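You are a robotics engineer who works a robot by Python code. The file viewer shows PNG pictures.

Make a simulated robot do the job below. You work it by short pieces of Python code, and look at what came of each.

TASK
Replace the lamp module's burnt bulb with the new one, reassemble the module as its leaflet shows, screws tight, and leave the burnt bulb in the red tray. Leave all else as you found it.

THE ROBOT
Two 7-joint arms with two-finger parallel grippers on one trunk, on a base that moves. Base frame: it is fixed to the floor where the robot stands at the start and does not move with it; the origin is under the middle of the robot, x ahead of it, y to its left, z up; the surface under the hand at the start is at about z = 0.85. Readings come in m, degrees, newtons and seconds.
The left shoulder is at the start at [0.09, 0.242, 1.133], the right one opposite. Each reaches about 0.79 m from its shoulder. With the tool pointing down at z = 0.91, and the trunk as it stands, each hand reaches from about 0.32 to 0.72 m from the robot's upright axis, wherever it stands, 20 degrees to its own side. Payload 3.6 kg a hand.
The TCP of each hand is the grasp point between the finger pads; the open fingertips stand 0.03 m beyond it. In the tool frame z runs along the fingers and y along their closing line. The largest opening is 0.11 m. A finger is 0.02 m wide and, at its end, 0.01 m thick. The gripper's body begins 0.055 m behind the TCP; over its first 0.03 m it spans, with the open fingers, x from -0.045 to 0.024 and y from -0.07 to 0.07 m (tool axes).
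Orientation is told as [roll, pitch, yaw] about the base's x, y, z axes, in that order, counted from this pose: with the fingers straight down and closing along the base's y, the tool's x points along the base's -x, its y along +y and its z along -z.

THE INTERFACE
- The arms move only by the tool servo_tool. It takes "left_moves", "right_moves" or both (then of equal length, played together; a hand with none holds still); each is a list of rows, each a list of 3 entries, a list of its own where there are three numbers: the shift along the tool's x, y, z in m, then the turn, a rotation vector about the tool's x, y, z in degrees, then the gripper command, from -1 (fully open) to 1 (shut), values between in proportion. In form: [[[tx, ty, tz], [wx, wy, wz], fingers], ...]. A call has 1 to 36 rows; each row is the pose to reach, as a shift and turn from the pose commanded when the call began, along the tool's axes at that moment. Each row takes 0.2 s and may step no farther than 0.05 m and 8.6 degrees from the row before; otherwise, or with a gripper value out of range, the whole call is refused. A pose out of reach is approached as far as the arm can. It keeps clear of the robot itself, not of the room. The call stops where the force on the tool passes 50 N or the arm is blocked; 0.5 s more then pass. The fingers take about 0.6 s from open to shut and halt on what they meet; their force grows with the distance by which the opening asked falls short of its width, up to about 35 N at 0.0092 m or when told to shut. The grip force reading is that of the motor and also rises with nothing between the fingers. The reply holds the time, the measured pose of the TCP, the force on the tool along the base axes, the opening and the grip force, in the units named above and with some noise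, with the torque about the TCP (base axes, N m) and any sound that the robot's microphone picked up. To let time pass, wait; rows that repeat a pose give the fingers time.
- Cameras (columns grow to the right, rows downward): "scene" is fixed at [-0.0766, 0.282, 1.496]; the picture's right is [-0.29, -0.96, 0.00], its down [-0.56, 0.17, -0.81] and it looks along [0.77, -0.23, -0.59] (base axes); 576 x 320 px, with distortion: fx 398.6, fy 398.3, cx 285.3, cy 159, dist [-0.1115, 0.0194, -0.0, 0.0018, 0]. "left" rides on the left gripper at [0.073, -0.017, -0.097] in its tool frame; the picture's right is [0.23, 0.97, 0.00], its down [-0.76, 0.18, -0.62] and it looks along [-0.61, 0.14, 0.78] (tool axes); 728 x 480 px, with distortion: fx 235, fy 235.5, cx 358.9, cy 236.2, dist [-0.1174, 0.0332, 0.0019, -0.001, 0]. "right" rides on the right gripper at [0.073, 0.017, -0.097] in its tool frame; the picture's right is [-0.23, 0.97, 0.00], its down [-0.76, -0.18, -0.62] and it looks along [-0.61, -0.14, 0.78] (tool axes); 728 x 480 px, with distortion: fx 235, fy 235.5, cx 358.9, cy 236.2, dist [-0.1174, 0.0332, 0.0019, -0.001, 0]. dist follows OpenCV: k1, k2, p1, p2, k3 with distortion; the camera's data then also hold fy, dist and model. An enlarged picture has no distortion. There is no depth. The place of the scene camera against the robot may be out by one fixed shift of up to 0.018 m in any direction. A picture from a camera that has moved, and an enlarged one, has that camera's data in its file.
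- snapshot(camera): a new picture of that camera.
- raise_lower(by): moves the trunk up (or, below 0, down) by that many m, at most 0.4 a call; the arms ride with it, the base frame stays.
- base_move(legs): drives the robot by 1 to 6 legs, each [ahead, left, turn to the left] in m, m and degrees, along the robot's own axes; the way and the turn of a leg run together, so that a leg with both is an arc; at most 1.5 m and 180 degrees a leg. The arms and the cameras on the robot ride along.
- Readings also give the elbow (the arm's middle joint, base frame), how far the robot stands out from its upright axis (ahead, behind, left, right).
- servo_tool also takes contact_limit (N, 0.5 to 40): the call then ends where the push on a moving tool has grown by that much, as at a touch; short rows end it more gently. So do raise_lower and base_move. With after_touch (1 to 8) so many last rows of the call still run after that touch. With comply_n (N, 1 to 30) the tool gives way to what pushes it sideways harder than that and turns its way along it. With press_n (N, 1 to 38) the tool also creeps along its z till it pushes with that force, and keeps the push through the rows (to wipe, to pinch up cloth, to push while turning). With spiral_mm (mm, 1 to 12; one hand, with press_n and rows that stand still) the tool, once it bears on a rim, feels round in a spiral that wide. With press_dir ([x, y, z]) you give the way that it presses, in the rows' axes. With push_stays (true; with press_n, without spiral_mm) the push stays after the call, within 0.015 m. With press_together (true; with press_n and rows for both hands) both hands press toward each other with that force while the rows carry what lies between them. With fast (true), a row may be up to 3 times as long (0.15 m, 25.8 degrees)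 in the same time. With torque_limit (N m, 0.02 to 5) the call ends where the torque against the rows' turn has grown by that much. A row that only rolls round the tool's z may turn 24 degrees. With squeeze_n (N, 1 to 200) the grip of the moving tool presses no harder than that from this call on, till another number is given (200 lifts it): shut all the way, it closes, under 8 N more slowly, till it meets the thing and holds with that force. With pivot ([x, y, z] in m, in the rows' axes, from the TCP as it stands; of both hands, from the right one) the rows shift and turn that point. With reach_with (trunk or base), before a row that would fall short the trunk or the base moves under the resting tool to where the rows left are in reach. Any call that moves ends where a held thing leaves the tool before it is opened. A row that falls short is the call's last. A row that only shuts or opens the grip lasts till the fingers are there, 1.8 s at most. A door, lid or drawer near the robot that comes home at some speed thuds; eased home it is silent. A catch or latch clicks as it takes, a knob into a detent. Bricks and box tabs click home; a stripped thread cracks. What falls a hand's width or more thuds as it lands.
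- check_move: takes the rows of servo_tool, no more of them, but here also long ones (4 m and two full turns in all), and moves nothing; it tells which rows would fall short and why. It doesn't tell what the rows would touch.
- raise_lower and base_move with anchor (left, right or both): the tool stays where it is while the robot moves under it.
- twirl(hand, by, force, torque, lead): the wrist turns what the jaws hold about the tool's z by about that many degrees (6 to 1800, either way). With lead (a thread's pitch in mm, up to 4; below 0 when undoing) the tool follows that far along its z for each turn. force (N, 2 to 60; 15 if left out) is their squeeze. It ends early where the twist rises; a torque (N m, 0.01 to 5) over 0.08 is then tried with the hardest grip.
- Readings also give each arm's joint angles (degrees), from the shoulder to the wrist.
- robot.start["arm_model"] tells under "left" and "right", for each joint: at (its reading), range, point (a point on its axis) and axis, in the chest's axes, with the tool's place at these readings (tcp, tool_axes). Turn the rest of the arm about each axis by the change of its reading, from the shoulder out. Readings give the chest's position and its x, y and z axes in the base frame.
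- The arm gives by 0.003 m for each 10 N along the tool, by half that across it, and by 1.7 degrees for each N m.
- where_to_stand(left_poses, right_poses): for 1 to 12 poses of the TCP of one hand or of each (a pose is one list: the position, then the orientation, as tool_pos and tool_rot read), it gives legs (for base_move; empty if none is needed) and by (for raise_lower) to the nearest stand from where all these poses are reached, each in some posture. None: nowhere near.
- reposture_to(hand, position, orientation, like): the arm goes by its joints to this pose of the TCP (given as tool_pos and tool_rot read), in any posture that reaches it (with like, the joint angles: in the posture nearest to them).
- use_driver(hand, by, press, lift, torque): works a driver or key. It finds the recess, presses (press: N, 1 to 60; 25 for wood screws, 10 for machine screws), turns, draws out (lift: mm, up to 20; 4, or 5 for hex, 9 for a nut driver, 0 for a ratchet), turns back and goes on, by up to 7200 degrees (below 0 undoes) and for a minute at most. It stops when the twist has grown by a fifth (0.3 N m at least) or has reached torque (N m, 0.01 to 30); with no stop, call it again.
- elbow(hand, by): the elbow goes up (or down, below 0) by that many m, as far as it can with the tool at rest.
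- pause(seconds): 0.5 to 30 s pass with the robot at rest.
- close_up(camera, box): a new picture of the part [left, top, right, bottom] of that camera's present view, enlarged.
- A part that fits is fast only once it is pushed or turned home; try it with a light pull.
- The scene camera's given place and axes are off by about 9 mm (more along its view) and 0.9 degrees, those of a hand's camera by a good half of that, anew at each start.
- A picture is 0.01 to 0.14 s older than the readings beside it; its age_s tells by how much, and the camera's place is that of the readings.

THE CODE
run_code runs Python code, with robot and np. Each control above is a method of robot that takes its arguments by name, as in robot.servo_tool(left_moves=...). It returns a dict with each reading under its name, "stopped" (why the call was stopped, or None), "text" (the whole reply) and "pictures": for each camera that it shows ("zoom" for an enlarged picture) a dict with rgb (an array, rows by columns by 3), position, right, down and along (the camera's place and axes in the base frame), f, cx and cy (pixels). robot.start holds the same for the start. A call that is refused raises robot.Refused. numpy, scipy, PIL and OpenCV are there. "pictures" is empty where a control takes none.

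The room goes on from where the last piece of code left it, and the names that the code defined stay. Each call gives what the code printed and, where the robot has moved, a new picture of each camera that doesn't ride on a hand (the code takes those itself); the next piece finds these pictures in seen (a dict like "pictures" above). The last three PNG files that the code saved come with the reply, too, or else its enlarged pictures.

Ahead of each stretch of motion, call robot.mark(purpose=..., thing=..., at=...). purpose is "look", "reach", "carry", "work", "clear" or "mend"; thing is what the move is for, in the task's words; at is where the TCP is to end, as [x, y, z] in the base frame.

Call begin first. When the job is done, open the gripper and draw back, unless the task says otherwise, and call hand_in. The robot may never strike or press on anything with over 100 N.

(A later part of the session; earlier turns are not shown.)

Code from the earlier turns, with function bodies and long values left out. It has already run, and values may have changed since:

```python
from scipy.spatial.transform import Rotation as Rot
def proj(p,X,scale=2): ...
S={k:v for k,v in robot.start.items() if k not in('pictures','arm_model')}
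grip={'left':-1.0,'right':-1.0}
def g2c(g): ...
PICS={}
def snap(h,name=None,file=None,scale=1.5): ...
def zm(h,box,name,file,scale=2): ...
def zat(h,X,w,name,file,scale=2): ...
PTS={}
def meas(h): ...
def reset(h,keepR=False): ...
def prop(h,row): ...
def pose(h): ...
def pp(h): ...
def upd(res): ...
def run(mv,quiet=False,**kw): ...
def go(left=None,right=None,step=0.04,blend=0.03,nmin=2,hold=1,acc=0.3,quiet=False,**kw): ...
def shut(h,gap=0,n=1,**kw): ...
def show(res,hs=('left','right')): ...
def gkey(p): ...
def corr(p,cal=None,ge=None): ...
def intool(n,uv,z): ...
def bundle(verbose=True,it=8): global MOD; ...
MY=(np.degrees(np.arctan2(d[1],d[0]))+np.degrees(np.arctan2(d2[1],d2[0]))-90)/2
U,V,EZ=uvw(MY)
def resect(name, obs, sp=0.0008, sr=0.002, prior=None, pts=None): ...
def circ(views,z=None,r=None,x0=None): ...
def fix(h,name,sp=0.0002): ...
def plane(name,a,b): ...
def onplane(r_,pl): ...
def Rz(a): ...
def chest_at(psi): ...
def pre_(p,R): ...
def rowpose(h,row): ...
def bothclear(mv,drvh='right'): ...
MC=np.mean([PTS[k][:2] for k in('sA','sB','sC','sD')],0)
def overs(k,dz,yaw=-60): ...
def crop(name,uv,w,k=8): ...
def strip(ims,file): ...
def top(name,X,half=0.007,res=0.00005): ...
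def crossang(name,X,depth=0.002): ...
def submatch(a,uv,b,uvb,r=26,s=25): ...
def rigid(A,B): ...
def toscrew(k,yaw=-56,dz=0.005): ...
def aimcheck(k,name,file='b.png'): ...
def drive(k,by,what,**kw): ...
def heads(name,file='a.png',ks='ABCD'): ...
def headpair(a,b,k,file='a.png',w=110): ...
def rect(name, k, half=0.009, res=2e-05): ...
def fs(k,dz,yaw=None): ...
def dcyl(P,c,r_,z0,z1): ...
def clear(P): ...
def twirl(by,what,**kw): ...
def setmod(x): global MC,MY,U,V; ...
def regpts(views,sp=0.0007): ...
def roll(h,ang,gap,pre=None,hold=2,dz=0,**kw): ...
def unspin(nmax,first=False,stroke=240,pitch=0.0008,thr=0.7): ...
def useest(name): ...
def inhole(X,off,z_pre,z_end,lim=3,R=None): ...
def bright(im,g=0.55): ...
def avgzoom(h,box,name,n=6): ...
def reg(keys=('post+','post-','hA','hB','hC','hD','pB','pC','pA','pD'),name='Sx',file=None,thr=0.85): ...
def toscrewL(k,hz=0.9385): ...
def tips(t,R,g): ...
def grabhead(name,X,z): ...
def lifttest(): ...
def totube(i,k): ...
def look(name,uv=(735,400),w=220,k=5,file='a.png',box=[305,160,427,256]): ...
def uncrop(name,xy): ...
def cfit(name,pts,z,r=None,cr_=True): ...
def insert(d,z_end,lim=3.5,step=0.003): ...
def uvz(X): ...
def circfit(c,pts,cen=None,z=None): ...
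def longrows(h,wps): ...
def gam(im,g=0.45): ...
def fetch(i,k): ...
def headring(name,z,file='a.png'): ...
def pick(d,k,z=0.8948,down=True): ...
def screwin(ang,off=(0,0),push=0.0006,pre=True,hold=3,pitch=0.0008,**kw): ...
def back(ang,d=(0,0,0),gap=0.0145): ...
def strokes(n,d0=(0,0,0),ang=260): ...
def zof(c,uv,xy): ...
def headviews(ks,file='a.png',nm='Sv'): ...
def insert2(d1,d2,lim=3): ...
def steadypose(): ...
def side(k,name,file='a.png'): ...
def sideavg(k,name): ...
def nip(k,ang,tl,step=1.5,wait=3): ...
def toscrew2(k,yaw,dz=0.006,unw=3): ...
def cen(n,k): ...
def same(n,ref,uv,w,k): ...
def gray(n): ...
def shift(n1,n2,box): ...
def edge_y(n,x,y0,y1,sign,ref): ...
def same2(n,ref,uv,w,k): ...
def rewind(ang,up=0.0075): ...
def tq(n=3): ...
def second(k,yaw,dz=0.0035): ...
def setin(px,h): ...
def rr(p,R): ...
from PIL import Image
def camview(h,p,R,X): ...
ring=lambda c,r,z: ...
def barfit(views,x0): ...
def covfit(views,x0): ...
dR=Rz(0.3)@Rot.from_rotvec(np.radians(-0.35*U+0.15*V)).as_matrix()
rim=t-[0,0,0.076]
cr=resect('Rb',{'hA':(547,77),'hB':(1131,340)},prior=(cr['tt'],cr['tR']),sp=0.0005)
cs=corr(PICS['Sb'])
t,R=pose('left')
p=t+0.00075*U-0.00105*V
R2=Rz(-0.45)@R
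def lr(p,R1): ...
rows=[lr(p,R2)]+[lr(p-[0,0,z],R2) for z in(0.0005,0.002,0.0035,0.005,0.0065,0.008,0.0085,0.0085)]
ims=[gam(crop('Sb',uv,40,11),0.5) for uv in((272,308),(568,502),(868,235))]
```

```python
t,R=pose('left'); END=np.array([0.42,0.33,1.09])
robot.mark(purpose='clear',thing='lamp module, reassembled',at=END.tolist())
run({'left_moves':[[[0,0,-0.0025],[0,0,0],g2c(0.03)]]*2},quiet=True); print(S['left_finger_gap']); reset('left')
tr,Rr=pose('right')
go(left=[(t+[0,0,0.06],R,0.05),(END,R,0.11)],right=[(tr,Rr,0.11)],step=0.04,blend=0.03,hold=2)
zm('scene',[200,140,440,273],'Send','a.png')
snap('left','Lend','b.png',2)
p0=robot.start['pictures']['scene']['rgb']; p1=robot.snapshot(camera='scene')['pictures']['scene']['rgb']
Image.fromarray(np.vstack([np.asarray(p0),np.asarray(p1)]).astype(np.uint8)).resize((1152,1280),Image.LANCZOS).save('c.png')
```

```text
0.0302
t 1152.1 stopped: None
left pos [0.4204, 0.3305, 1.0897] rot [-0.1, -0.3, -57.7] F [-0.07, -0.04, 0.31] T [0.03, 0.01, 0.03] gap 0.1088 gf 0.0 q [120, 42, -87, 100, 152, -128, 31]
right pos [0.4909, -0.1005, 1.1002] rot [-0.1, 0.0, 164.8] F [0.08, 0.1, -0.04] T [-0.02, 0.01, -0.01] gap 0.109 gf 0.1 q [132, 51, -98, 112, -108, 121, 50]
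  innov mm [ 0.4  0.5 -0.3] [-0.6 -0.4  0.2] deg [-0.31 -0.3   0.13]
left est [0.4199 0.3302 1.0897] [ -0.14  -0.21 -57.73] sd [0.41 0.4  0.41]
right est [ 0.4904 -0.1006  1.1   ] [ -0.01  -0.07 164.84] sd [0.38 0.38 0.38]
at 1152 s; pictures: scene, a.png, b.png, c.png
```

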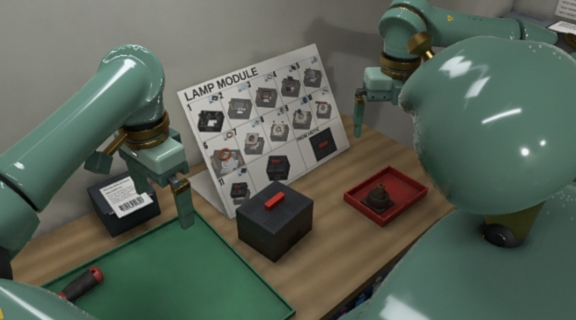

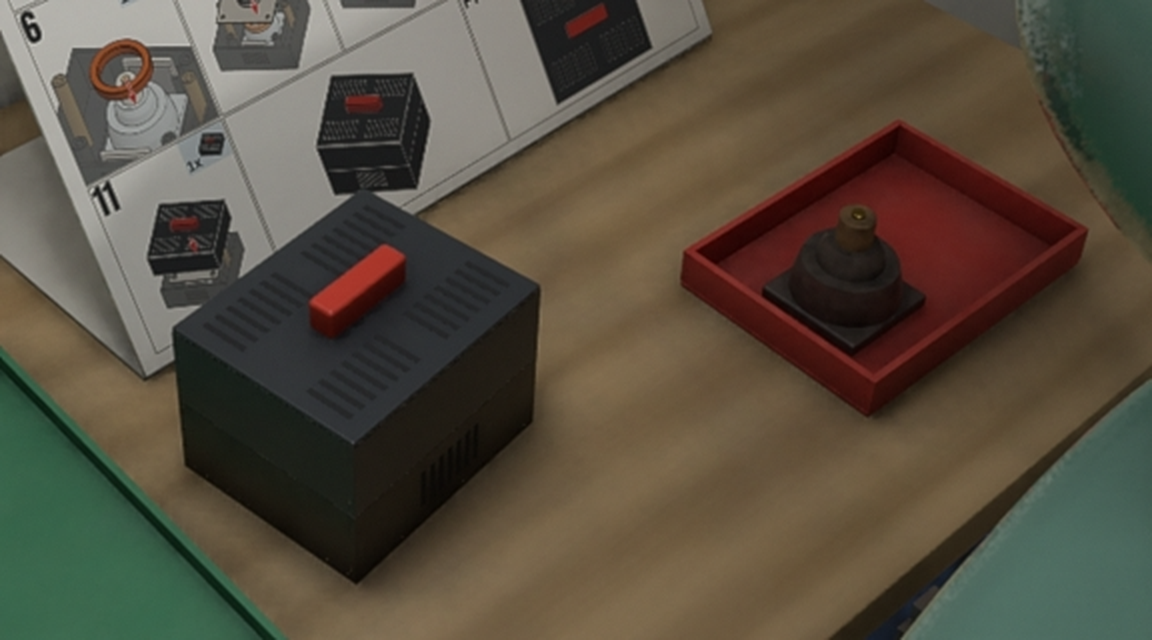

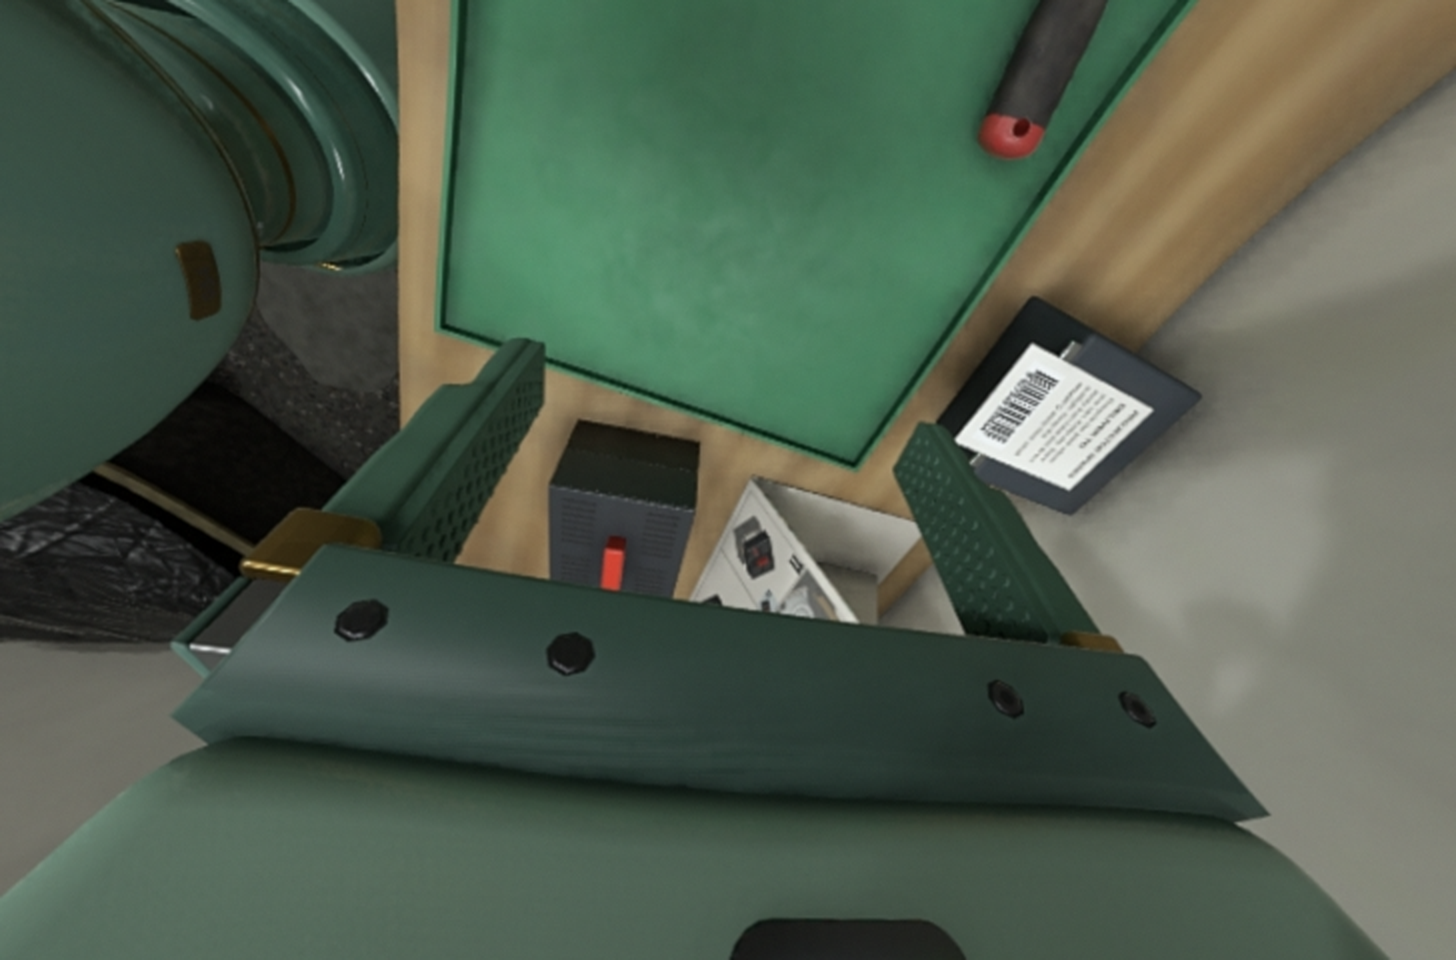

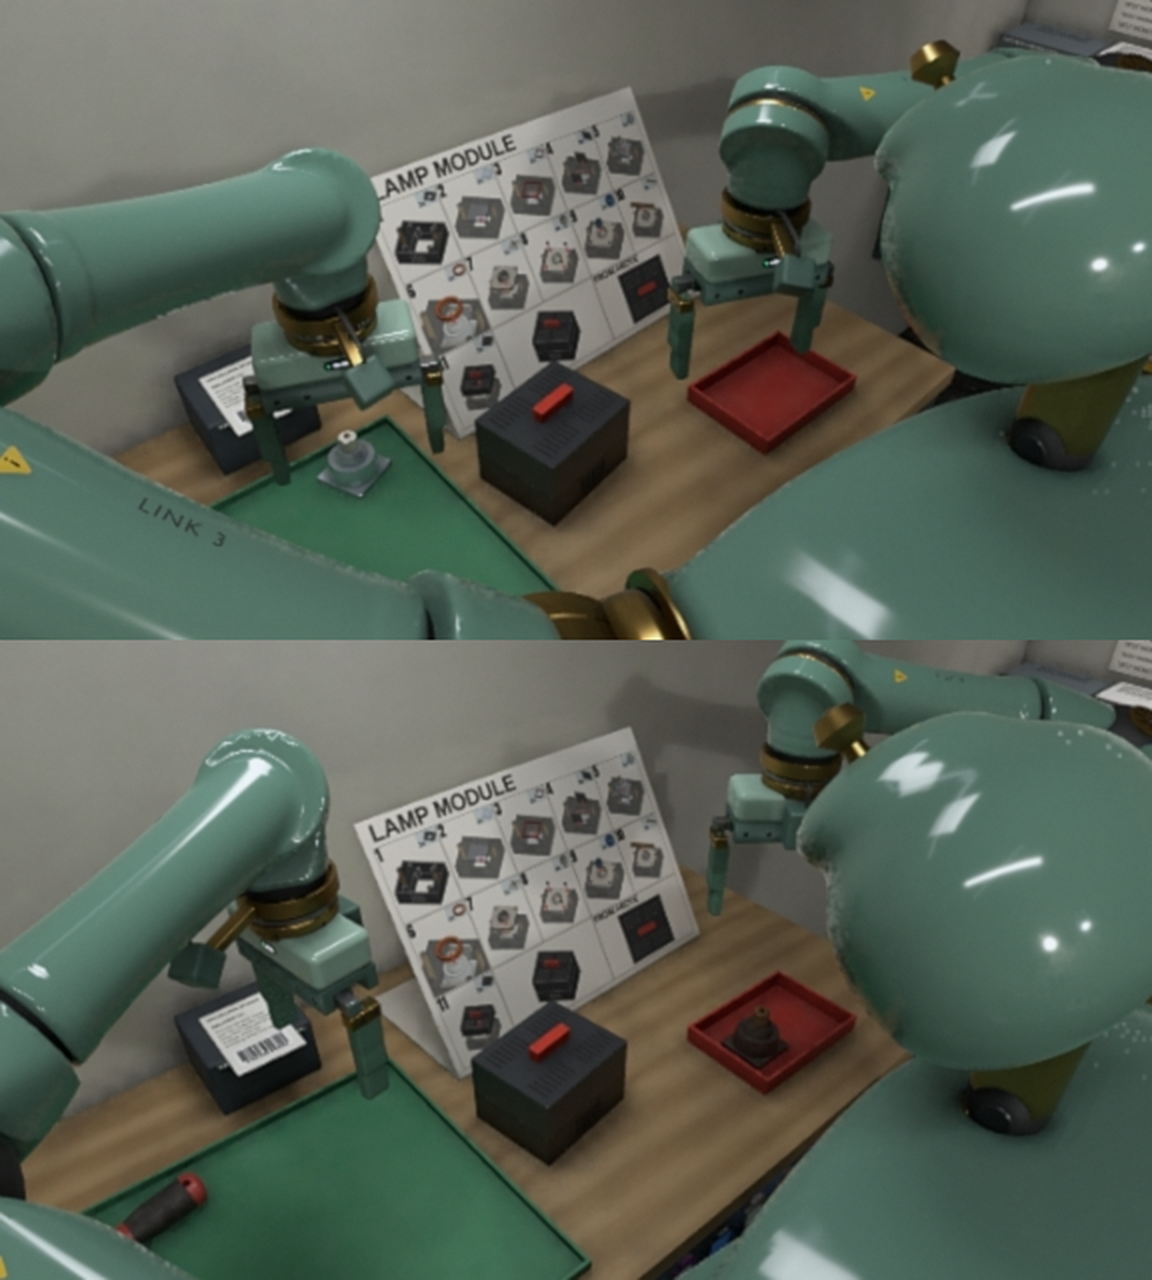

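Request:
hand_in()

```text
Handed in.
```

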